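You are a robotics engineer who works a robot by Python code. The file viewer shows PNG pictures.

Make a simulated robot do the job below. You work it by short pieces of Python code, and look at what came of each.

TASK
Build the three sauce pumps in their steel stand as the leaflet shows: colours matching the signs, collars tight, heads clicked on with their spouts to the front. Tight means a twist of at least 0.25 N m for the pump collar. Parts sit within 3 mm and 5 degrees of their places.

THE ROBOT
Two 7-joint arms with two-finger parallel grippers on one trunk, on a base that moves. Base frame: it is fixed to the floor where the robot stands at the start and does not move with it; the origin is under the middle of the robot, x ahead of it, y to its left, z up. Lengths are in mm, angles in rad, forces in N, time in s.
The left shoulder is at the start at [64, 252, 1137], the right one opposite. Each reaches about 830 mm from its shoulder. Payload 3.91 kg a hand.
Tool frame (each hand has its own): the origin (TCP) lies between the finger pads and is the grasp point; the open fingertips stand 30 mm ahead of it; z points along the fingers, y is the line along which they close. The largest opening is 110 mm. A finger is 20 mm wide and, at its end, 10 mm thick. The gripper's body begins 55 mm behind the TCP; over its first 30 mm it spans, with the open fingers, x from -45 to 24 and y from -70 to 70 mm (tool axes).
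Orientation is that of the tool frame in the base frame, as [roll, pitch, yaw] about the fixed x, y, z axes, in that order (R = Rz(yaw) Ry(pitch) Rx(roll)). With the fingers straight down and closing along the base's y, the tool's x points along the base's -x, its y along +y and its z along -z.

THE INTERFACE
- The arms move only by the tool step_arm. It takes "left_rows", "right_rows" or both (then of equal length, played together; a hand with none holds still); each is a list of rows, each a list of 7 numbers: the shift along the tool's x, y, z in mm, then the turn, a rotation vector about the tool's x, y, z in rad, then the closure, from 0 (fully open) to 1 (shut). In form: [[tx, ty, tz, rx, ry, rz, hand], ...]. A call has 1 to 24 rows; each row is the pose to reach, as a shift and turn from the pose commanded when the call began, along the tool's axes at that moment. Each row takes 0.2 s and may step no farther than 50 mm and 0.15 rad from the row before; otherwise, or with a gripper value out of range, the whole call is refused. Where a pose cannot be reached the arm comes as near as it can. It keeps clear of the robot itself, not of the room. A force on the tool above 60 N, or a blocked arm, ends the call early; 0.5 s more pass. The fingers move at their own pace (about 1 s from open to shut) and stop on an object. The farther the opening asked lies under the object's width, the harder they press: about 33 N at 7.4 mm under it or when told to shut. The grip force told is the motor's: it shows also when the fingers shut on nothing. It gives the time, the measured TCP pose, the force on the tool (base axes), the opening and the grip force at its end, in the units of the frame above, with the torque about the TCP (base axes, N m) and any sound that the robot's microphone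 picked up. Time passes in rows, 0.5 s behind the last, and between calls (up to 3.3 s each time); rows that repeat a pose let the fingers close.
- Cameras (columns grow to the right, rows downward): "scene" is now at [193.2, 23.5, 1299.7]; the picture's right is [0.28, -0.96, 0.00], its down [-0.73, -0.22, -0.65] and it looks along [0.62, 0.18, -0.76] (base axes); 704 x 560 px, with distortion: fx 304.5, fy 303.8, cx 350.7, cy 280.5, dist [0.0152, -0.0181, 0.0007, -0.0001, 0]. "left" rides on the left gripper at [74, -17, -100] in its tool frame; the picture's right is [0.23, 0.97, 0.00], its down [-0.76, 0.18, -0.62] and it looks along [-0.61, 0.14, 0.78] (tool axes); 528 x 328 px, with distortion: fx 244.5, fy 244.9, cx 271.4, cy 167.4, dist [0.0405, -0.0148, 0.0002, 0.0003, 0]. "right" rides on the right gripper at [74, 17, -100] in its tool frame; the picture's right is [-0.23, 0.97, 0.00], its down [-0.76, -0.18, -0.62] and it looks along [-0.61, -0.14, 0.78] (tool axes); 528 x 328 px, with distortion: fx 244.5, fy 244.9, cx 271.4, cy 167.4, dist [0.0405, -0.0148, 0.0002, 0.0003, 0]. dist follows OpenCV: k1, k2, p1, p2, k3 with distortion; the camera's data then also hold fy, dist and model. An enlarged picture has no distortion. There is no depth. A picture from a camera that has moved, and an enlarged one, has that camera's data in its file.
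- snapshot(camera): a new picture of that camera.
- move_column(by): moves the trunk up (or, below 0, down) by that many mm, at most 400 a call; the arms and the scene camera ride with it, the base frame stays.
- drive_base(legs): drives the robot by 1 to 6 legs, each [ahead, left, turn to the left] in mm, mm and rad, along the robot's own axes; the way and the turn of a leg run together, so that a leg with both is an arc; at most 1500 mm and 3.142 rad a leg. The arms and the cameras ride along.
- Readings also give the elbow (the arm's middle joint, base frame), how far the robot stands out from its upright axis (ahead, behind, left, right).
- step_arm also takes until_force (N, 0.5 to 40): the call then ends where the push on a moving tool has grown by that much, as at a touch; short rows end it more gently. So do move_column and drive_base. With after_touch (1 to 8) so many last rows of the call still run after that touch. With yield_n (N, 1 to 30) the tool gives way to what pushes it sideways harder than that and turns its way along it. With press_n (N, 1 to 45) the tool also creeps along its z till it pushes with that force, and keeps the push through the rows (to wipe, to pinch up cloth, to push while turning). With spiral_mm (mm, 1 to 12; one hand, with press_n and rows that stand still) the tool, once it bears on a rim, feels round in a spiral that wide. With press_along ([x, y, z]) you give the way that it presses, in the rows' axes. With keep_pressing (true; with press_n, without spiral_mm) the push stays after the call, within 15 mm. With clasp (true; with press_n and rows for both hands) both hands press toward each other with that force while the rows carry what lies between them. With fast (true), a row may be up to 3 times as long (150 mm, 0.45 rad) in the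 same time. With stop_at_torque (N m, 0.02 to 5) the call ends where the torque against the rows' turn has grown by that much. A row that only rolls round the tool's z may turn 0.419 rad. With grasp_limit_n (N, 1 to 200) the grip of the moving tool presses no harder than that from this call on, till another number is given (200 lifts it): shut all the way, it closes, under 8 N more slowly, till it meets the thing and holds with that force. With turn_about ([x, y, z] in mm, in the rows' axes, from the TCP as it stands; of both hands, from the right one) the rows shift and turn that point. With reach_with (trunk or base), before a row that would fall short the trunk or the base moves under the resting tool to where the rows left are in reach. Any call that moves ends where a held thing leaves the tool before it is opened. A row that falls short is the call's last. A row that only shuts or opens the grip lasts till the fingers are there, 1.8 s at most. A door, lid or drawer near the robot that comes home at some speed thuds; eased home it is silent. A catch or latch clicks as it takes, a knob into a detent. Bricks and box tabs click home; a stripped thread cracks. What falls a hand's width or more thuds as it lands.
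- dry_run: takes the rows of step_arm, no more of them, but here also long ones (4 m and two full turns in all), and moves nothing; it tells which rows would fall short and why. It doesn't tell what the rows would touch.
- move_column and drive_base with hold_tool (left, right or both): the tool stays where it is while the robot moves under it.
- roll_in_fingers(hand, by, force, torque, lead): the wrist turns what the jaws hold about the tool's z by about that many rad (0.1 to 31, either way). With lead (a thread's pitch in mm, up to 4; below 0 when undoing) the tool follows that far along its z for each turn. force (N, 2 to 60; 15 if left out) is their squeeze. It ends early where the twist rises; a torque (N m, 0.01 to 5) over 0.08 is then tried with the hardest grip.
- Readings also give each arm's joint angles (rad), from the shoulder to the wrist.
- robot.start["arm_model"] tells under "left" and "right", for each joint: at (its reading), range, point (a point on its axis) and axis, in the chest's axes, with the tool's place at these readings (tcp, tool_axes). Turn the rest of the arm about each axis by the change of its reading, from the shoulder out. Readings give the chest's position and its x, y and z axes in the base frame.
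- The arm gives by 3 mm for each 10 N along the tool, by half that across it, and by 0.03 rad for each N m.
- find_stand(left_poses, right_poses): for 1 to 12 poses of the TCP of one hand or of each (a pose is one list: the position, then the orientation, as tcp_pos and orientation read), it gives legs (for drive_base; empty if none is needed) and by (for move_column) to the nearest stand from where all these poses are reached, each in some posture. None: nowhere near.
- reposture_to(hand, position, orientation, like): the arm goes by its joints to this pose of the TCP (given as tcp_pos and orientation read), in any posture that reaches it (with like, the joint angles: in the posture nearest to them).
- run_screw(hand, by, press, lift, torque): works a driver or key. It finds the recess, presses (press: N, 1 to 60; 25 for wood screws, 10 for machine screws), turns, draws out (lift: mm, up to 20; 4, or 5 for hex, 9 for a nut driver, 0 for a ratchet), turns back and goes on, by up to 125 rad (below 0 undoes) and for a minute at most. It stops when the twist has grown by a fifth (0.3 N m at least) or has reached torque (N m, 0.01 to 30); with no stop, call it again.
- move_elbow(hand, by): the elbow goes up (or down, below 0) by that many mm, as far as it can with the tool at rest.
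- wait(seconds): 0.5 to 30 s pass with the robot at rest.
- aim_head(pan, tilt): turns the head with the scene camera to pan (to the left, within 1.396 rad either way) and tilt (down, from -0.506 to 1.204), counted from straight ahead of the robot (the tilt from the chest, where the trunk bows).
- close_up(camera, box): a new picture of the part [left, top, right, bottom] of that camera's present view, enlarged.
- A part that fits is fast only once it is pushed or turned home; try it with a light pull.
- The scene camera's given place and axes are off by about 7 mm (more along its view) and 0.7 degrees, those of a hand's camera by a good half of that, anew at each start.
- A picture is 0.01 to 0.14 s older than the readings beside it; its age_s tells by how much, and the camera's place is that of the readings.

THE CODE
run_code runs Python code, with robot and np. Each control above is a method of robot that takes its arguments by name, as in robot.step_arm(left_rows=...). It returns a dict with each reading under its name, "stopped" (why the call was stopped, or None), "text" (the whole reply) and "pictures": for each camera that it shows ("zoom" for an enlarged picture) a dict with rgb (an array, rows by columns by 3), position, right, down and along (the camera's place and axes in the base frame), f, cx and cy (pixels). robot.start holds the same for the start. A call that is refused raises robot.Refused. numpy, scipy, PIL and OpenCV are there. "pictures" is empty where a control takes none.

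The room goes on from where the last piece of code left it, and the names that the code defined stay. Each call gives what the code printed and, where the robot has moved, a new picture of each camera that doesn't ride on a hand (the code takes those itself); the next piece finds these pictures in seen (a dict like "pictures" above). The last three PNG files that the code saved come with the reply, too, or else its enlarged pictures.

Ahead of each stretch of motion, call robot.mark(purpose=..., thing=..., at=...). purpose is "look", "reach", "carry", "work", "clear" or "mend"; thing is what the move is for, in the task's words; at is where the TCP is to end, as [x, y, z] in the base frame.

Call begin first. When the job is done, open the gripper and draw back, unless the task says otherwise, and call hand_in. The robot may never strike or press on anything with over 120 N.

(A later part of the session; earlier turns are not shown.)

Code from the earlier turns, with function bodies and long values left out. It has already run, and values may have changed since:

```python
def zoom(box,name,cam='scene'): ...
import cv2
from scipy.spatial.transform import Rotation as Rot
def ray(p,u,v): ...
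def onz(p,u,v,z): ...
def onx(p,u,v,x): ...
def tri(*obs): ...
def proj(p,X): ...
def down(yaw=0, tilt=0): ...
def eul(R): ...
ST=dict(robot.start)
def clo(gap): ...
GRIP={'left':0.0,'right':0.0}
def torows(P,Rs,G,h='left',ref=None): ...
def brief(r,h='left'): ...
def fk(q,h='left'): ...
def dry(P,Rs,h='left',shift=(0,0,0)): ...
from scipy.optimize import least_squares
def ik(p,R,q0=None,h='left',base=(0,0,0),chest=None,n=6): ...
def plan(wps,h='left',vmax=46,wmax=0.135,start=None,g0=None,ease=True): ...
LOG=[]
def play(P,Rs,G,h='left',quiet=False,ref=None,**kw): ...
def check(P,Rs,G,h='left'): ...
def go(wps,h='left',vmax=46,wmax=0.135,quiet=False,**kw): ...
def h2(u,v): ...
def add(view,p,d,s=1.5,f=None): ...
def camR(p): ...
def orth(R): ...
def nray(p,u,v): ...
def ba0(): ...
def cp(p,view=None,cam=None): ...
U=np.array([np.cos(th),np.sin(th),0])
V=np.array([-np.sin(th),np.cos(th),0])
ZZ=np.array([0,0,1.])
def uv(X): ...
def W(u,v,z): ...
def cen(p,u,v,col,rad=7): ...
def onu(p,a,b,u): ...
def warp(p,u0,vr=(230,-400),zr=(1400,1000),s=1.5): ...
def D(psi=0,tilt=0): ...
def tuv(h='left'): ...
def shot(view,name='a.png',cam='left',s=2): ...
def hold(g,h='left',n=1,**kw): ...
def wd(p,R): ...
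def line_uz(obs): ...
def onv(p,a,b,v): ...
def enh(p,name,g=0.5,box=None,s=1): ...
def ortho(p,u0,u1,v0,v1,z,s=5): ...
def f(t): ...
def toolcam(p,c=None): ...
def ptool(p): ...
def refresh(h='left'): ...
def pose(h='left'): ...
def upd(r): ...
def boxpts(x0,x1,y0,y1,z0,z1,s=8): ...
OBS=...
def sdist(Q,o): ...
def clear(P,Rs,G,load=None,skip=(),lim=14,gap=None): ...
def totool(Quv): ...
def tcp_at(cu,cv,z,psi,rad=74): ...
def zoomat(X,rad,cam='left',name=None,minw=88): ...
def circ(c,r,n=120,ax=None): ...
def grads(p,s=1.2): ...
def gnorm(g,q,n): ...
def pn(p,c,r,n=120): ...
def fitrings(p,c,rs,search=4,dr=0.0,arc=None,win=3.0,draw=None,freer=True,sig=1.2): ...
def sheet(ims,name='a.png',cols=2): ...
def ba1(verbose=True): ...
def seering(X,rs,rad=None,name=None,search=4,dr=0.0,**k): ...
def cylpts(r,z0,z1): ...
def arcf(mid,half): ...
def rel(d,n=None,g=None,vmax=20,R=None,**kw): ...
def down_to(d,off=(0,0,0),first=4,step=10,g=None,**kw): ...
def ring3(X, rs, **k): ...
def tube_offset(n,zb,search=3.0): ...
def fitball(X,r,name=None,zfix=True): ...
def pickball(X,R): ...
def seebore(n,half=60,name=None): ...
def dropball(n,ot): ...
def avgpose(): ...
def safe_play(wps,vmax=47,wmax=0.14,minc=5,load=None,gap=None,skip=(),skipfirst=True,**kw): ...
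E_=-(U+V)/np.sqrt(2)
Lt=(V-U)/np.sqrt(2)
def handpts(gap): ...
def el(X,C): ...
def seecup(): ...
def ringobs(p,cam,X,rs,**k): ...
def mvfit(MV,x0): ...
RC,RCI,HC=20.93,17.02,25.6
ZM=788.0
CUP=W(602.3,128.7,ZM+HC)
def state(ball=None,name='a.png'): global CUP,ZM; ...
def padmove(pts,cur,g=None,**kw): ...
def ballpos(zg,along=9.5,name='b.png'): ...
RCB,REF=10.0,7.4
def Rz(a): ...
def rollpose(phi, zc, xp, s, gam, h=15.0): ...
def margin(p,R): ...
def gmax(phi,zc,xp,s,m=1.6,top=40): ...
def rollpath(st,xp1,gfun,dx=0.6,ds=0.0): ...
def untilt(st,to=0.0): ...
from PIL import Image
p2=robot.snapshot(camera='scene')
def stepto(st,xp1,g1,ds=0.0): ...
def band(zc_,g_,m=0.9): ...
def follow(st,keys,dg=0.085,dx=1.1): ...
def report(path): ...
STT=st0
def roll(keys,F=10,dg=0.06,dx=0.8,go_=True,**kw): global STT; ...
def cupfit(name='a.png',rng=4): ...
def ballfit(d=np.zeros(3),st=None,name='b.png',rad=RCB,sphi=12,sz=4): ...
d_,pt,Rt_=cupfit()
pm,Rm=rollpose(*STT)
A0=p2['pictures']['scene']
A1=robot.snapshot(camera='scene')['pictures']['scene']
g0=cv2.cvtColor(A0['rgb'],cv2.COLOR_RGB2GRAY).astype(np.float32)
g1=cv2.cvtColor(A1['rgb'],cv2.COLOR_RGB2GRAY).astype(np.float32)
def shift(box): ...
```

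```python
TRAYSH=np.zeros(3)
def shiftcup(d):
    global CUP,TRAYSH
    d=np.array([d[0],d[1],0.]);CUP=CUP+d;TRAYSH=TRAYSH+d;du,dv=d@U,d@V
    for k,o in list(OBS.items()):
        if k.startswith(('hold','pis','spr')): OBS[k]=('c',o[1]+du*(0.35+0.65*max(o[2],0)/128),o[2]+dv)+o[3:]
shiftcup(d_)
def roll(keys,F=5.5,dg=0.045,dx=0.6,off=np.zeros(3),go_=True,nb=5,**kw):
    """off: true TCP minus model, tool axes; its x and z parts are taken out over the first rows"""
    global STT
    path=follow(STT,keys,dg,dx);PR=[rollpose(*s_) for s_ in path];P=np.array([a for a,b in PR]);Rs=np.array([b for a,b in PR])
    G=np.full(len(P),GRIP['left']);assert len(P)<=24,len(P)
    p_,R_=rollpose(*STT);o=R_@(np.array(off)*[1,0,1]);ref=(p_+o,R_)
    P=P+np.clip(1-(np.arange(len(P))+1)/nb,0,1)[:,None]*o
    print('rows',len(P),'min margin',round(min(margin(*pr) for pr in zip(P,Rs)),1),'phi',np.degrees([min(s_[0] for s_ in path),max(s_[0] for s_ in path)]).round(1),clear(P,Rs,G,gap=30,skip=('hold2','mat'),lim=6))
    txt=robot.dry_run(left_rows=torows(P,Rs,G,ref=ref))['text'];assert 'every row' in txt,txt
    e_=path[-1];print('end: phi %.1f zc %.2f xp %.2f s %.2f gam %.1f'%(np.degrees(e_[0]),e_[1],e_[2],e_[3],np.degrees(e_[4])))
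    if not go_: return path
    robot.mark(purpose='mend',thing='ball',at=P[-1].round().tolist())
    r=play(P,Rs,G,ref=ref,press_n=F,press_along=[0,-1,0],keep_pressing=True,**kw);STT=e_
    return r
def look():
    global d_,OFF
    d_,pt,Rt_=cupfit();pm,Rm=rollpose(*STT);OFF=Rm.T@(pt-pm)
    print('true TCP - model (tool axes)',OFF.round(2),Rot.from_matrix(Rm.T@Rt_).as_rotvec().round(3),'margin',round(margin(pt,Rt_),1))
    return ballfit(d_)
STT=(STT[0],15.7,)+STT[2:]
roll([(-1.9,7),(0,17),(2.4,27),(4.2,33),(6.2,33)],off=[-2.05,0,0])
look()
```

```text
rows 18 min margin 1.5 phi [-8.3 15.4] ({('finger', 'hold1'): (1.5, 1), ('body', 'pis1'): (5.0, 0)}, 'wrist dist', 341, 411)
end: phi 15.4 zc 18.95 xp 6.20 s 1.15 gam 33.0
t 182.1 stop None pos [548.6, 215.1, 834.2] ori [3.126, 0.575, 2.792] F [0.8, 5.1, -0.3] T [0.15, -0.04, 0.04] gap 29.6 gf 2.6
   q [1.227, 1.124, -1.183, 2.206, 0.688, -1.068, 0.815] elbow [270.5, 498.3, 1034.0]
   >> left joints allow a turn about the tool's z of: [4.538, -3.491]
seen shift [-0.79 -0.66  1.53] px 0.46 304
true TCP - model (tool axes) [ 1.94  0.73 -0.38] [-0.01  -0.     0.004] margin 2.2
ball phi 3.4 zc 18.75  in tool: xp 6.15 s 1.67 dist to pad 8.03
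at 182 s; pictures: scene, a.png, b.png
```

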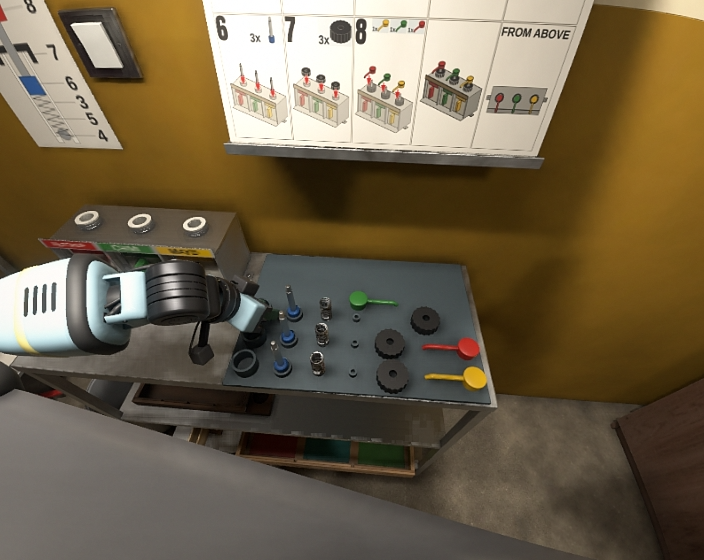

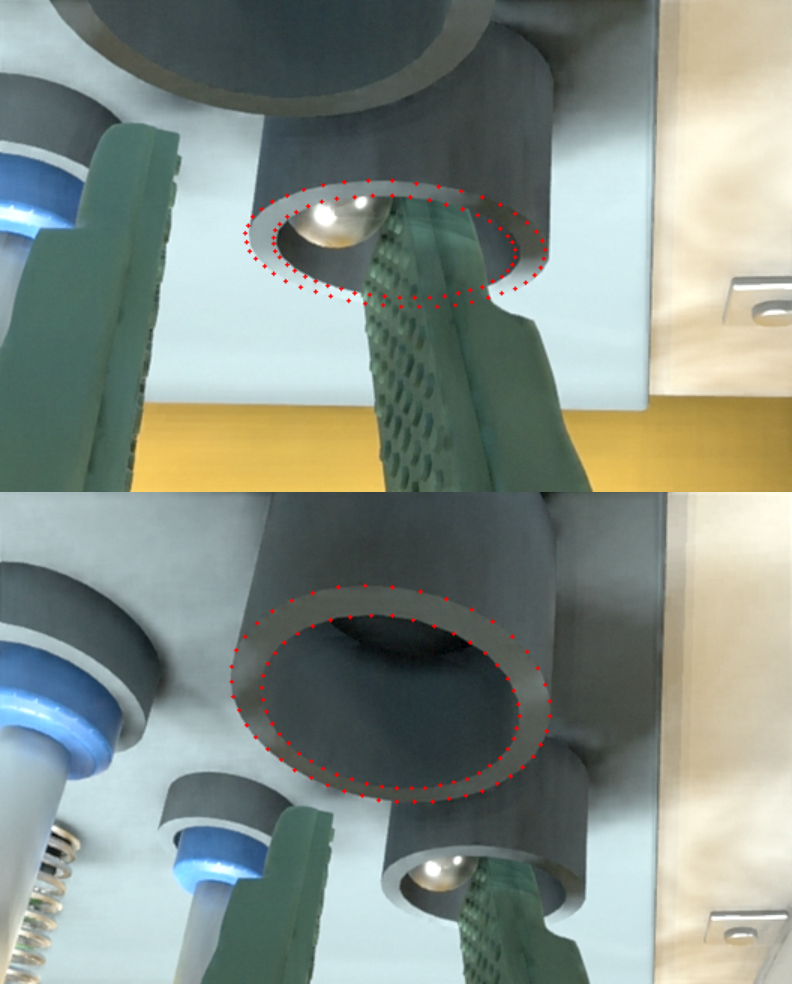

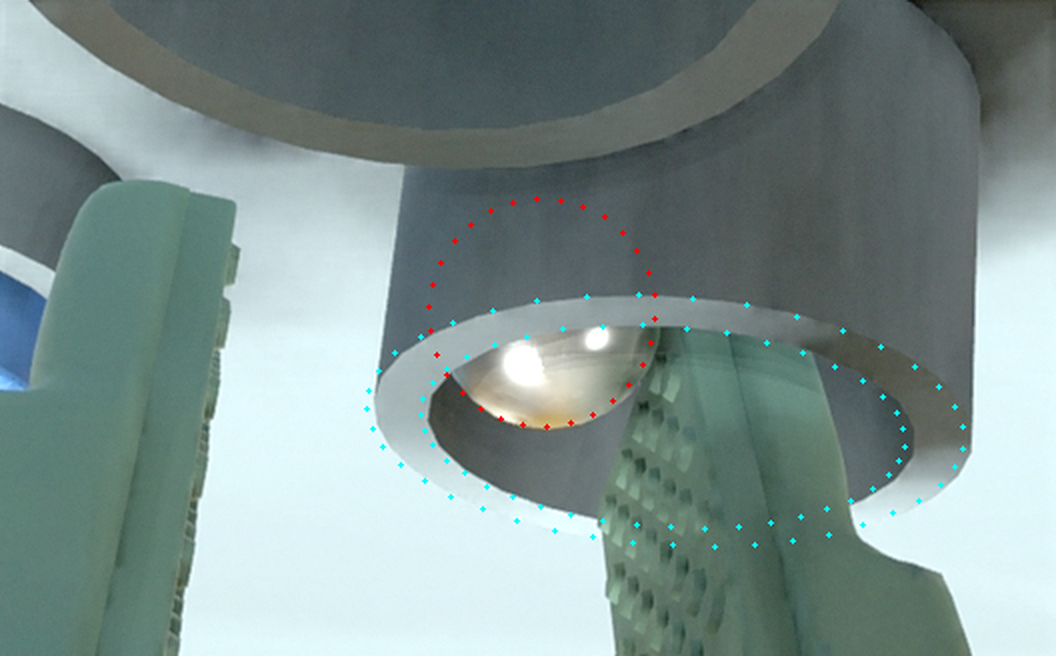

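```python
TA=0.0
def cupfit(name='a.png',rng=4):
    global TA
    obs=[];ims=[];O1=-57*U+0.25*V
    for k in (0,1):
        z=zoomat(CUP+k*O1,27);p=cp(z,cam='left');obs.append((p,grads(p),k,z))
    def rings(x,p,k,r_,n=90):
        q=proj(p,circ(CUP+k*(Rz(x[3]/57)@O1)+x[:3],r_,n));t=np.roll(q,-1,0)-np.roll(q,1,0);nn=np.c_[t[:,1],-t[:,0]];return q,nn/np.linalg.norm(nn,axis=1)[:,None]
    sc=lambda x:sum(np.sqrt(gnorm(g_,*rings(x,p,k,r_))).sum() for p,g_,k,z in obs for r_ in (RC,RCI))
    Rc=camR(obs[0][0]);best=[]
    for c_ in (-3,-1.5,0,1.5,3):
        for ta in (TA-0.6,TA,TA+0.6):
            x=max((np.r_[Rc@[a,b,c_],ta] for a in np.arange(-rng,rng+1e-6,.5) for b in np.arange(-rng,rng+1e-6,.5)),key=sc);best.append((sc(x),x))
    x=max(best,key=lambda b:b[0])[1]
    for w in (6,4,3,2.5):
        Es=[]
        for p,g_,k,z in obs:
            H,Wd=z['rgb'].shape[:2]
            for r_ in (RC,RCI):
                q,n=rings(x,p,k,r_);s=np.arange(-w,w+.01,0.25);Q=q[:,None]+s[None,:,None]*n[:,None];v=gnorm(g_,Q,np.broadcast_to(n[:,None],Q.shape))
                j=v.argmax(1);e=Q[np.arange(len(j)),j];ok=(j>0)&(j<len(s)-1)&(e[:,0]>3)&(e[:,1]>3)&(e[:,0]<Wd-4)&(e[:,1]<H-4)&(v.max(1)>0.01)
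                Es.append((p,k,r_,ok,e,n))
        f=lambda x:np.concatenate([((rings(x,p,k,r_)[0]-e)*n).sum(1)[ok] for p,k,r_,ok,e,n in Es])
        s_=least_squares(f,x,loss='cauchy',f_scale=0.5);x=s_.x
    for p,g_,k,z in obs:
        im=(255*(z['rgb']/np.percentile(z['rgb'],99.5)).clip(0,1)**0.7).astype(np.uint8).copy()
        for r_ in (RC,RCI):
            for a,b in rings(x,p,k,r_,45)[0]: cv2.circle(im,(int(round(a)),int(round(b))),1,(255,0,0),-1)
        ims.append(im)
    Image.fromarray(np.vstack([cv2.resize(i_,(792,492)) for i_ in ims])).save(name)
    p0,R0=pose();TA=x[3];print('seen shift',x[:3].round(2),'tray turn deg',np.degrees(TA/57).round(2),'px',np.median(abs(s_.fun)).round(2),len(s_.fun))
    return x[:3],p0-x[:3],R0
look()
```

```text
seen shift [-0.93 -0.09  1.56] tray turn deg 0.62 px 0.25 331
true TCP - model (tool axes) [ 1.69  0.24 -0.17] [-0.01  -0.     0.004] margin 2.2
ball phi 3.4 zc 18.95  in tool: xp 6.29 s 2.04 dist to pad 7.54
at 182 s; pictures: a.png, b.png
```

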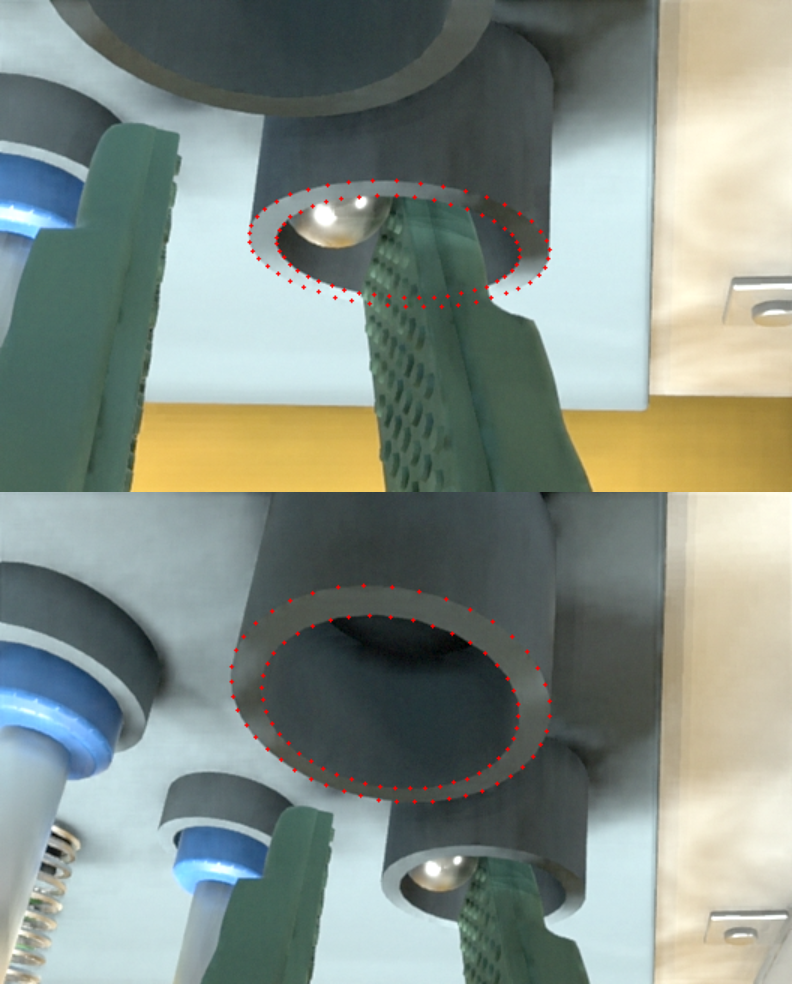

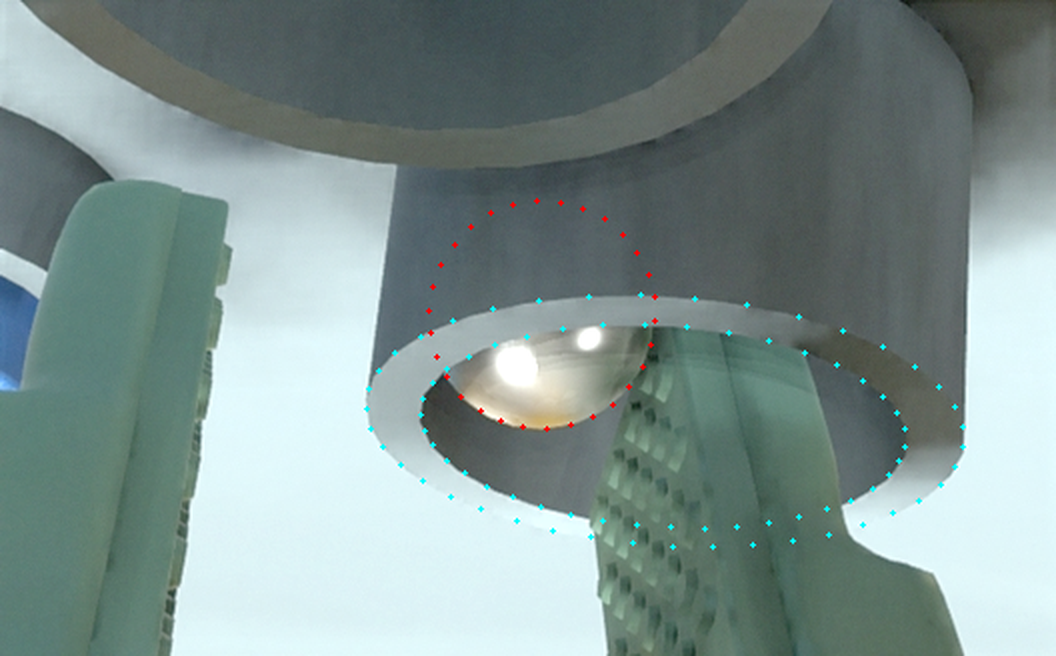

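```python
roll([(6.3,31),(5.0,22),(4.2,12),(3.9,3),(2.5,0),(0,0),(-1.5,3)],dg=0.05,dx=0.7)
look()
```

```text
rows 22 min margin 0.7 phi [-9.  15.7] ({('finger', 'hold1'): (1.1, 21)}, 'wrist dist', 344, 427)
end: phi -9.0 zc 18.07 xp -1.50 s 1.15 gam 3.0
t 186.9 stop None pos [551.2, 214.6, 834.1] ori [3.133, 0.056, 2.373] F [4.5, 3.2, 0.3] T [0.09, -0.14, -0.02] gap 29.7 gf 2.9
   q [1.466, 0.922, -1.239, 1.929, 1.201, -1.517, 0.183] elbow [341.0, 453.1, 1034.6]
   >> left joints allow a turn about the tool's z of: [3.142, -3.142]
seen shift [-1.62 -0.4   1.13] tray turn deg 0.48 px 0.25 329
true TCP - model (tool axes) [-0.29  0.12  0.35] [-0.013 -0.006 -0.001] margin 3.1
ball phi -13.5 zc 19.07  in tool: xp -0.33 s 2.45 dist to pad 7.68
at 187 s; pictures: scene, a.png, b.png
```

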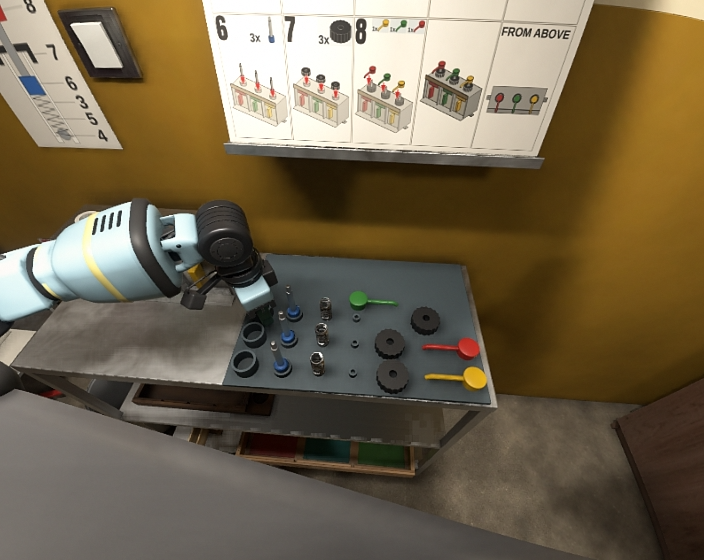

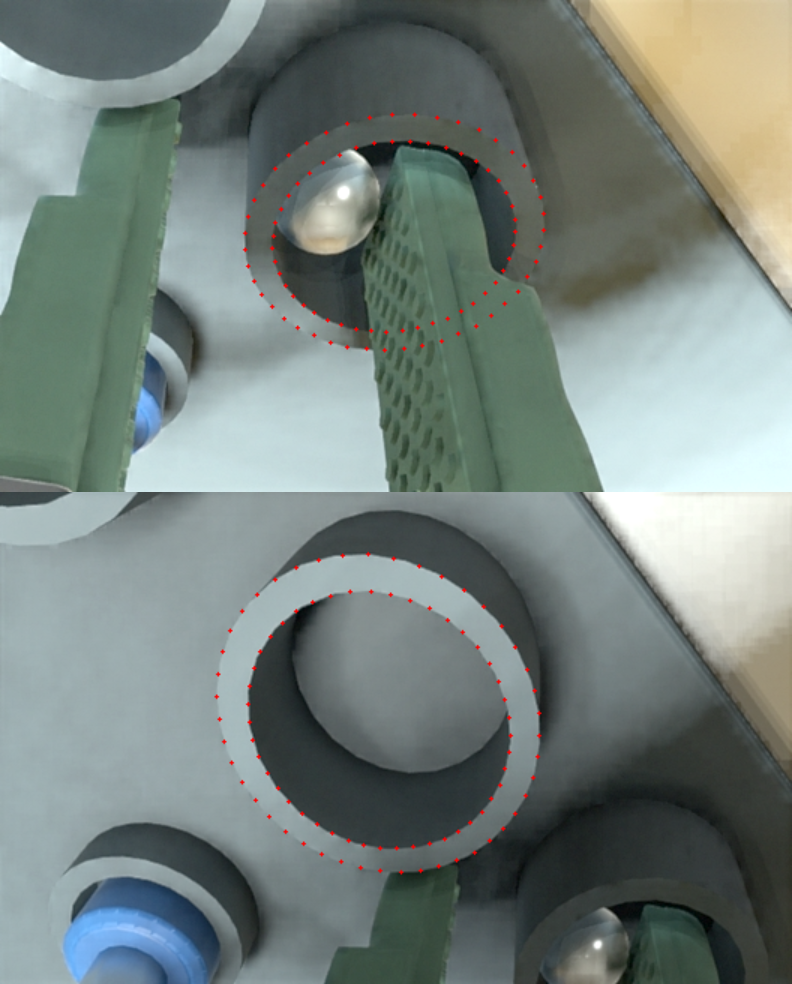

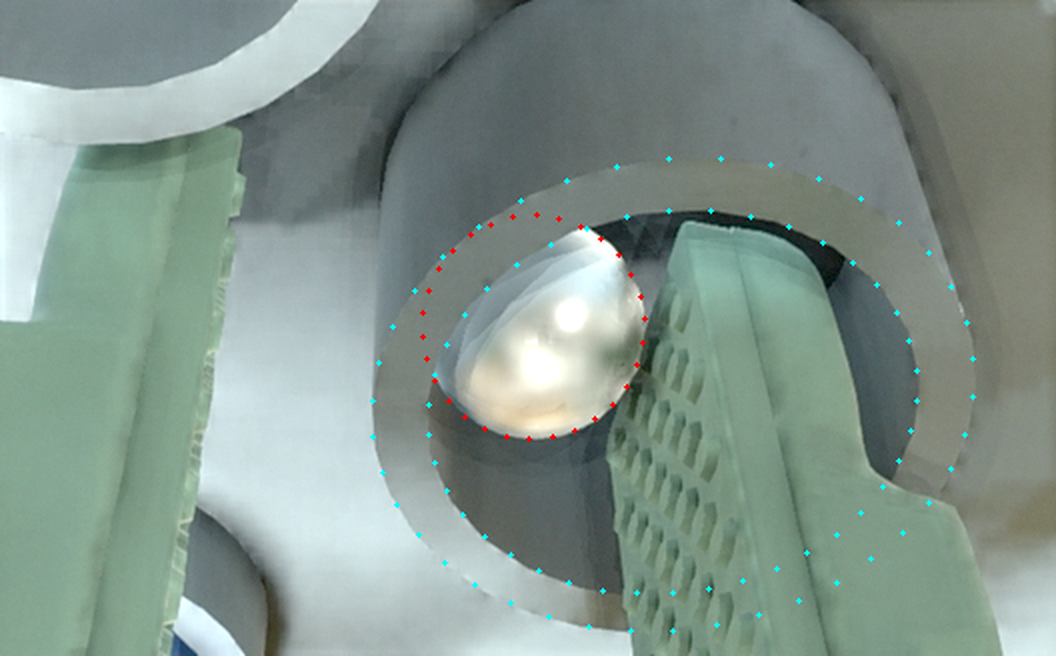

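```python
shiftcup(d_*0.7)
STT=(STT[0],18.2,)+STT[2:]
roll([(-1.5,13),(0,23),(2,31),(4,37),(7.0,39)],dg=0.05,dx=0.6)
look()
```

```text
rows 21 min margin 1.3 phi [-9.  14.4] ({('finger', 'hold1'): (0.1, 3)}, 'wrist dist', 330, 407)
end: phi 14.4 zc 22.54 xp 7.00 s 1.15 gam 39.0
t 191.5 stop None pos [545.7, 215.4, 835.8] ori [3.126, 0.68, 2.775] F [0.6, 5.0, -0.3] T [0.16, -0.04, 0.05] gap 29.6 gf 2.6
   q [1.079, 1.152, -1.072, 2.241, 0.562, -0.981, 0.829] elbow [249.9, 499.9, 1023.2]
   >> left joints allow a turn about the tool's z of: [4.538, -3.491]
seen shift [ 1.6   0.27 -0.52] tray turn deg 0.61 px 0.25 325
true TCP - model (tool axes) [1.81 0.19 0.33] [-0.014 -0.003  0.004] margin 4.6
ball phi 3.9 zc 22.34  in tool: xp 6.85 s 2.39 dist to pad 7.63
at 192 s; pictures: scene, a.png, b.png
```

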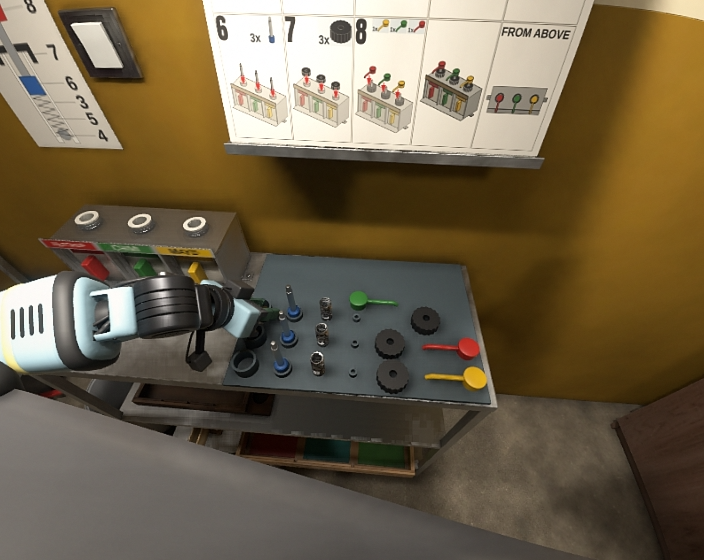

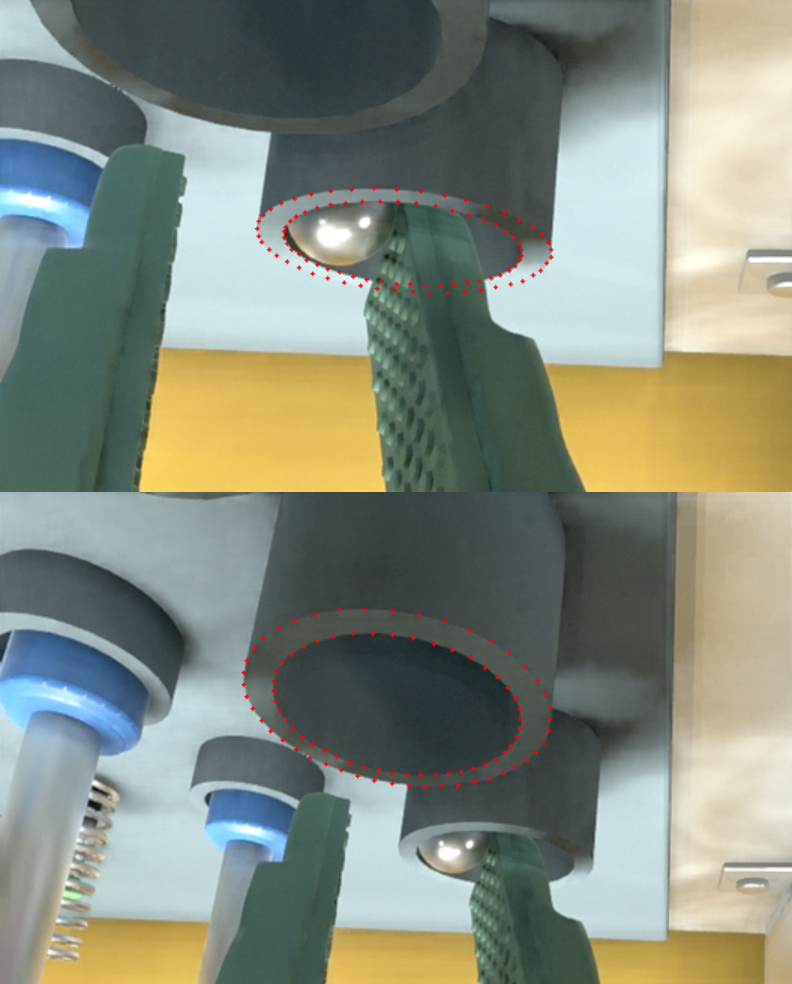

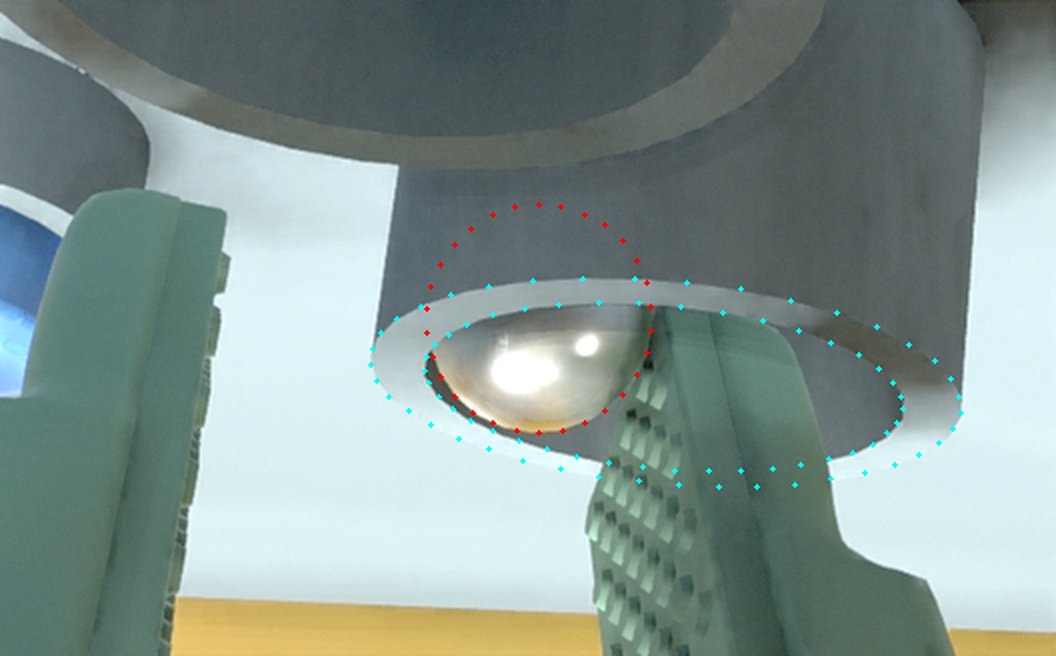

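```python
roll([(6.4,33),(5.2,24),(4.2,13),(3.6,4),(2.8,0)],dg=0.05,dx=0.6)
look()
```

```text
rows 17 min margin 0.9 phi [ 1.8 13.9] ({}, 'wrist dist', 333, 425)
end: phi 1.8 zc 21.18 xp 2.80 s 1.15 gam 0.0
t 195.4 stop None pos [558.1, 210.0, 837.6] ori [3.129, 0.004, 2.56] F [4.2, 5.6, 0.5] T [0.12, -0.11, -0.04] gap 29.7 gf 3.2
   q [1.433, 0.852, -1.166, 1.88, 1.18, -1.628, 0.356] elbow [352.4, 441.2, 1021.4]
   >> left joints allow a turn about the tool's z of: [3.316, -2.793]
seen shift [ 0.3  -0.17 -0.13] tray turn deg 0.59 px 0.25 322
true TCP - model (tool axes) [ 0.25 -0.28 -0.04] [-0.013 -0.005  0.001] margin 2.3
ball phi 0.3 zc 21.38  in tool: xp 2.96 s 1.22 dist to pad 7.35
at 195 s; pictures: scene, a.png, b.png
```

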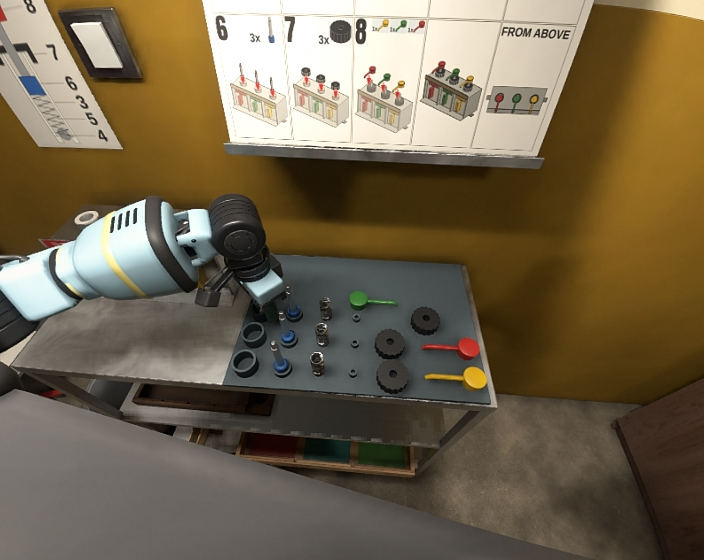

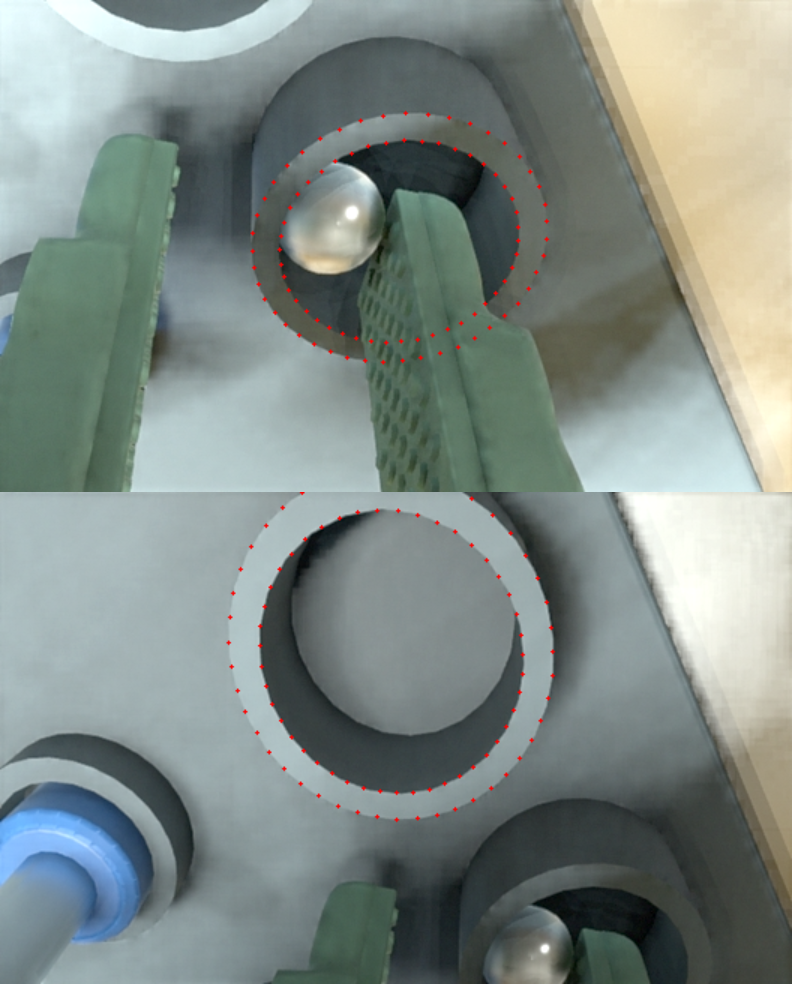

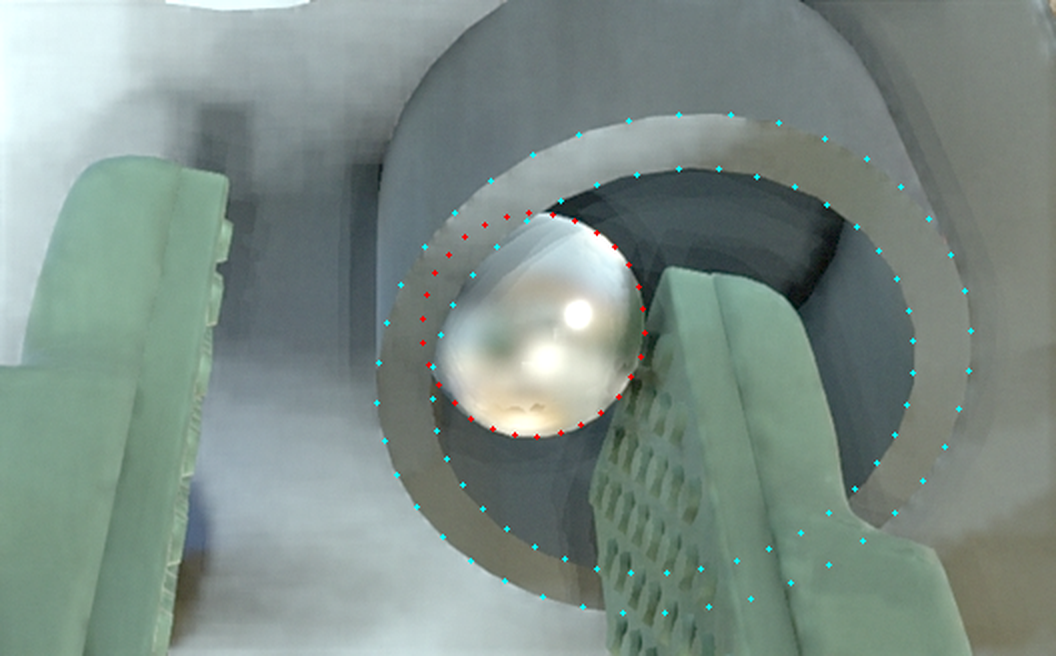

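```python
PH=STT[0];EE=Rz(PH)@E_
def edgepath(zc0=21.3,s0=1.2,rf=7.4,rw=7.2):
    out=[]
    for t in np.linspace(0,1,20): out.append((10-rf,zc0-s0+2*s0*t,10,zc0+s0*t,0,0))
    t1=(HC-zc0-s0)/7.4
    for t in np.linspace(0,t1,40): z_=zc0+s0+7.4*t;out.append((10-rf*np.cos(t),z_+rf*np.sin(t),10,z_,t/2,0))
    for p_ in np.linspace(0,np.pi/2,120):
        a_,z_=10+rw-rw*np.cos(p_),HC+rw*np.sin(p_);b_=t1+p_
        out.append((a_-rf*np.cos(b_),z_+rf*np.sin(b_),a_,z_,p_+t1/2,p_) if b_<np.pi/2 else (a_+rf*(b_-np.pi/2),z_+rf,a_,z_,(p_+np.pi/2)/2,p_))
    e_=out[-1]
    for t in np.linspace(0,3.5,20): out.append((e_[0]+2*t,e_[1],e_[2]+t,e_[3],np.pi/2,np.pi/2+t/rw))
    return np.array(out)
EP=edgepath();EL=np.r_[0,np.cumsum(np.hypot(*np.diff(EP[:,:2],axis=0).T))]
atp=lambda deg:EL[np.argmax(EP[:,5]>=np.radians(deg))]
epat=lambda l:np.array([np.interp(l,EL,EP[:,k]) for k in range(6)])
def pivot(l0,l1,ang,F,step=0.8,dl=1.0,corr=(0,0),**kw):
    n=int(np.ceil((l1-l0)/step));q0=epat(l0);p0,R0=pose()
    cm=lambda q:np.array([q[0]+dl*np.cos(q[4]),q[1]-dl*np.sin(q[4])])
    Q=np.array([cm(epat(l))-cm(q0) for l in np.linspace(l0,l1,n+1)[1:]])+np.linspace(0,1,n+1)[1:,None]*corr
    rows=[[0,-float(a),-float(z_),0,0,0,GRIP['left']] for a,z_ in Q];assert n<=24
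    print('to',epat(l1).round(2))
    robot.mark(purpose='mend',thing='ball',at=(p0+Q[-1,0]*EE+Q[-1,1]*ZZ).round().tolist())
    a=np.radians(ang);r=upd(robot.step_arm(left_rows=rows,press_n=F,press_along=[0,-float(np.cos(a)),float(np.sin(a))],keep_pressing=True,**kw));LOG.append(r);brief(r);return r
def look2(q,name='b.png'):
    global d_
    d_,pt,Rt_=cupfit();tip=pt+Rt_@[0,ST['left_finger_gap']/2,30];LL=np.cross(EE,ZZ)
    print('pad edge along %.2f lat %.2f z %.2f'%((tip-CUP)@EE,(tip-CUP)@LL,tip[2]-ZM),'model',q[:2].round(2))
    X=CUP*[1,1,0]+q[2]*EE+(ZM+q[3])*ZZ+d_
    z=zoomat(X,20);p=cp(z,cam='left');g_=grads(p);o=p['position'];r=7.95
    def sil(c):
        dd=c-o;L=np.linalg.norm(dd);dd=dd/L;e1=np.cross(dd,V);e1/=np.linalg.norm(e1);e2=np.cross(dd,e1)
        q=proj(p,circ(c-dd*r*r/L,r*np.sqrt(1-(r/L)**2),90,(e1,e2)));t=np.roll(q,-1,0)-np.roll(q,1,0);n=np.c_[t[:,1],-t[:,0]];return q,n/np.linalg.norm(n,axis=1)[:,None]
    c=max((X+i*EE+j*ZZ for i in np.arange(-4,4.1,.25) for j in np.arange(-4,4.1,.25)),key=lambda k:np.sqrt(gnorm(g_,*sil(k))).sum())
    im=(255*(z['rgb']/np.percentile(z['rgb'],99.5)).clip(0,1)**0.7).astype(np.uint8).copy()
    for aa,bb in sil(c)[0][::3]: cv2.circle(im,(int(round(aa)),int(round(bb))),1,(255,0,0),-1)
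    for r_ in (RC,RCI):
        for a,b in proj(p,circ(CUP+d_,r_,40)): cv2.circle(im,(int(round(a)),int(round(b))),1,(0,255,255),-1)
    Image.fromarray(im).resize((1056,656),Image.LANCZOS).save(name);c=c-d_
    print('ball along %.2f z %.2f'%((c-CUP)@EE,c[2]-ZM),'model',q[2:4].round(2));return c
LA=atp(20);pivot(0,LA,15,5);look2(epat(LA))
```

```text
to [ 5.17 33.29 10.45 28.11  0.57  0.36]
t 199.4 stop None pos [553.8, 204.7, 849.9] ori [3.135, 0.002, 2.557] F [0.6, 0.3, -0.5] T [0.0, -0.01, -0.01] gap 28.9 gf 0.1
   q [1.447, 0.848, -1.154, 1.899, 1.203, -1.655, 0.37] elbow [352.8, 437.8, 1021.9]
   >> left joints allow a turn about the tool's z of: [3.316, -2.793]
seen shift [-0.1   0.03  0.24] tray turn deg 0.69 px 0.25 314
pad edge along 8.87 lat -3.29 z 31.94 model [ 5.17 33.29]
ball along 8.70 z 24.11 model [10.45 28.11]
at 199 s; pictures: scene, a.png, b.png
```

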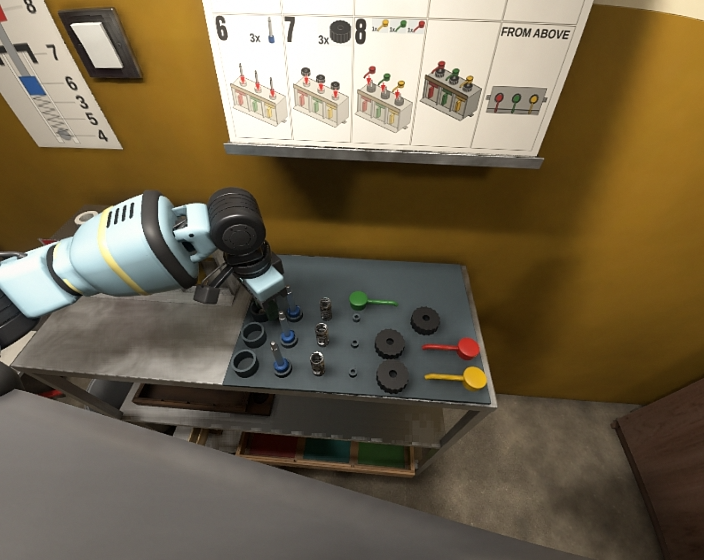

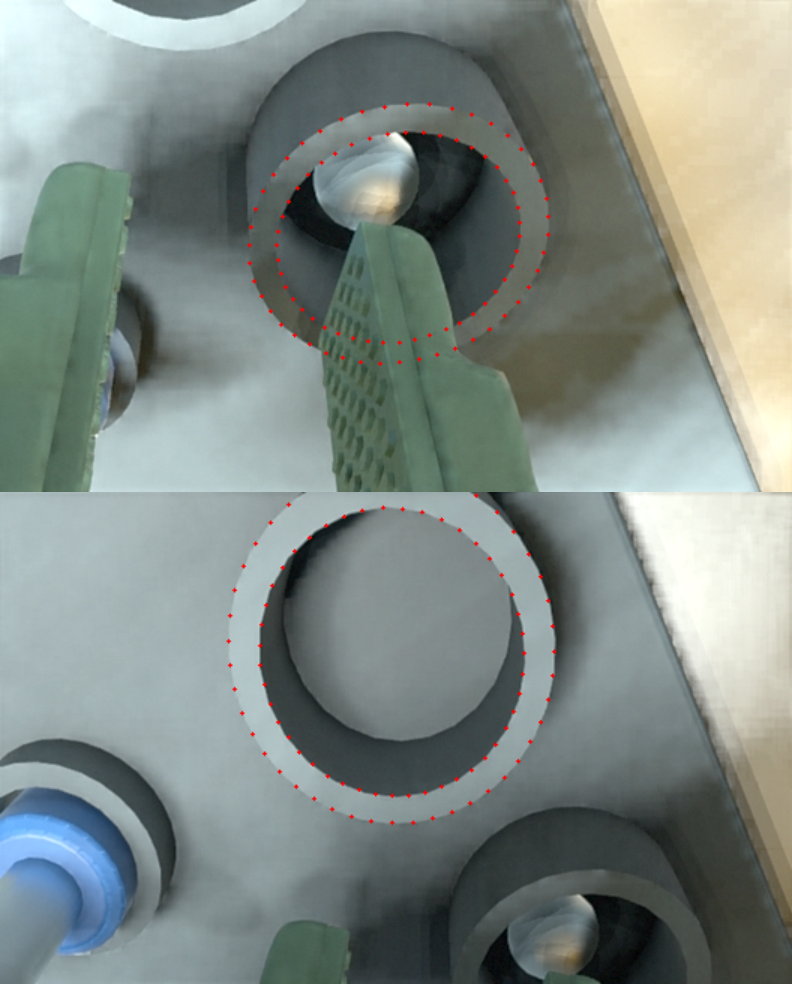

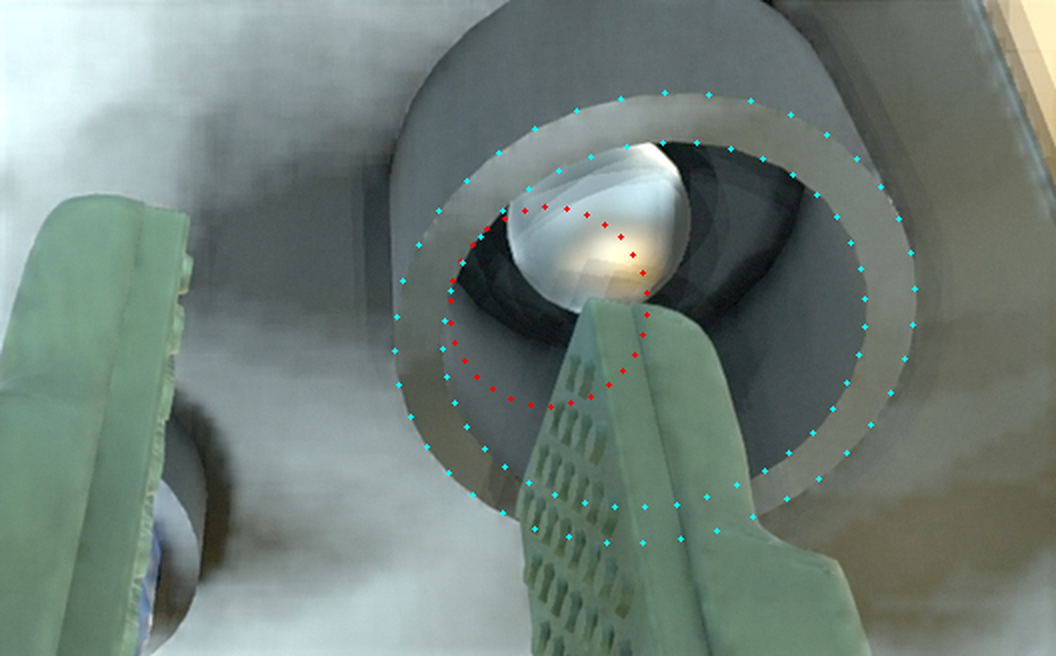

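```python
print(LOG[-1]['text'][:600])
def ballfloor(d,name='b.png'):
    X=CUP*[1,1,0]+(ZM+7.95)*ZZ+d;z=zoomat(CUP+d-8*ZZ,24);p=cp(z,cam='left');g_=grads(p);o=p['position'];r=7.95;LL=np.cross(E_,ZZ)
    def sil(c):
        dd=c-o;L=np.linalg.norm(dd);dd=dd/L;e1=np.cross(dd,V);e1/=np.linalg.norm(e1);e2=np.cross(dd,e1)
        Xs=circ(c-dd*r*r/L,r*np.sqrt(1-(r/L)**2),120,(e1,e2))
        q=proj(p,Xs);t=np.roll(q,-1,0)-np.roll(q,1,0);n=np.c_[t[:,1],-t[:,0]];n/=np.linalg.norm(n,axis=1)[:,None]
        C_=CUP+d;hit=o+(Xs-o)*((C_[2]-o[2])/(Xs[:,2]-o[2]))[:,None]
        return q,n,(np.hypot(*(hit-C_)[:,:2].T)<RCI-0.7)
    def sc(c):
        q,n,vis=sil(c);return np.sqrt(gnorm(g_,q,n)[vis]).sum()/(vis.sum()+30)
    c=max((X+i*E_+j*Lt for i in np.arange(-10,10.1,.4) for j in np.arange(-10,10.1,.4) if np.hypot(i,j)<10.1),key=sc)
    im=(255*(z['rgb']/np.percentile(z['rgb'],99.5)).clip(0,1)**0.7).astype(np.uint8).copy()
    for aa,bb in sil(c)[0][::4]: cv2.circle(im,(int(round(aa)),int(round(bb))),1,(255,0,0),-1)
    Image.fromarray(im).resize((1056,656),Image.LANCZOS).save(name);e=el(c-d,CUP)
    print('ball',e,'r %.1f phi %.0f'%(np.hypot(e[0],e[1]),np.degrees(np.arctan2(-e[1],e[0]))));return e
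bf=ballfloor(d_)
```

```text
time_s: 199.4
left_tcp_pos: [553.8, 204.7, 849.9]
left_orientation: [3.135, 0.002, 2.557]
left_force: [0.6, 0.3, -0.5]
left_still pressing with: 5
left_ft_torque: [0.0, -0.01, -0.01]
left_finger_gap: 28.9
left_grasp_force: 0.1
left_joint angles: [1.447, 0.848, -1.154, 1.899, 1.203, -1.655, 0.37]
left_elbow: [352.8, 437.8, 1021.9]
right_tcp_pos: [374.0, -475.7, 989.6]
right_orientation: [-3.141, -0.217, 2.847]
right_force: [1.0, -0.6, 1.1]
right_ft_torque: [0.0, 0.01, 0.0]
right_finger_gap: 110.2
right_grasp_force: 0.0
right_joint angles: [2.182, 1.676, -1.614, 2.255, -1.34, 1.801, -2.238]
righ
ball [2.8  0.4  7.95] r 2.8 phi -8
at 199 s; pictures: b.png
```

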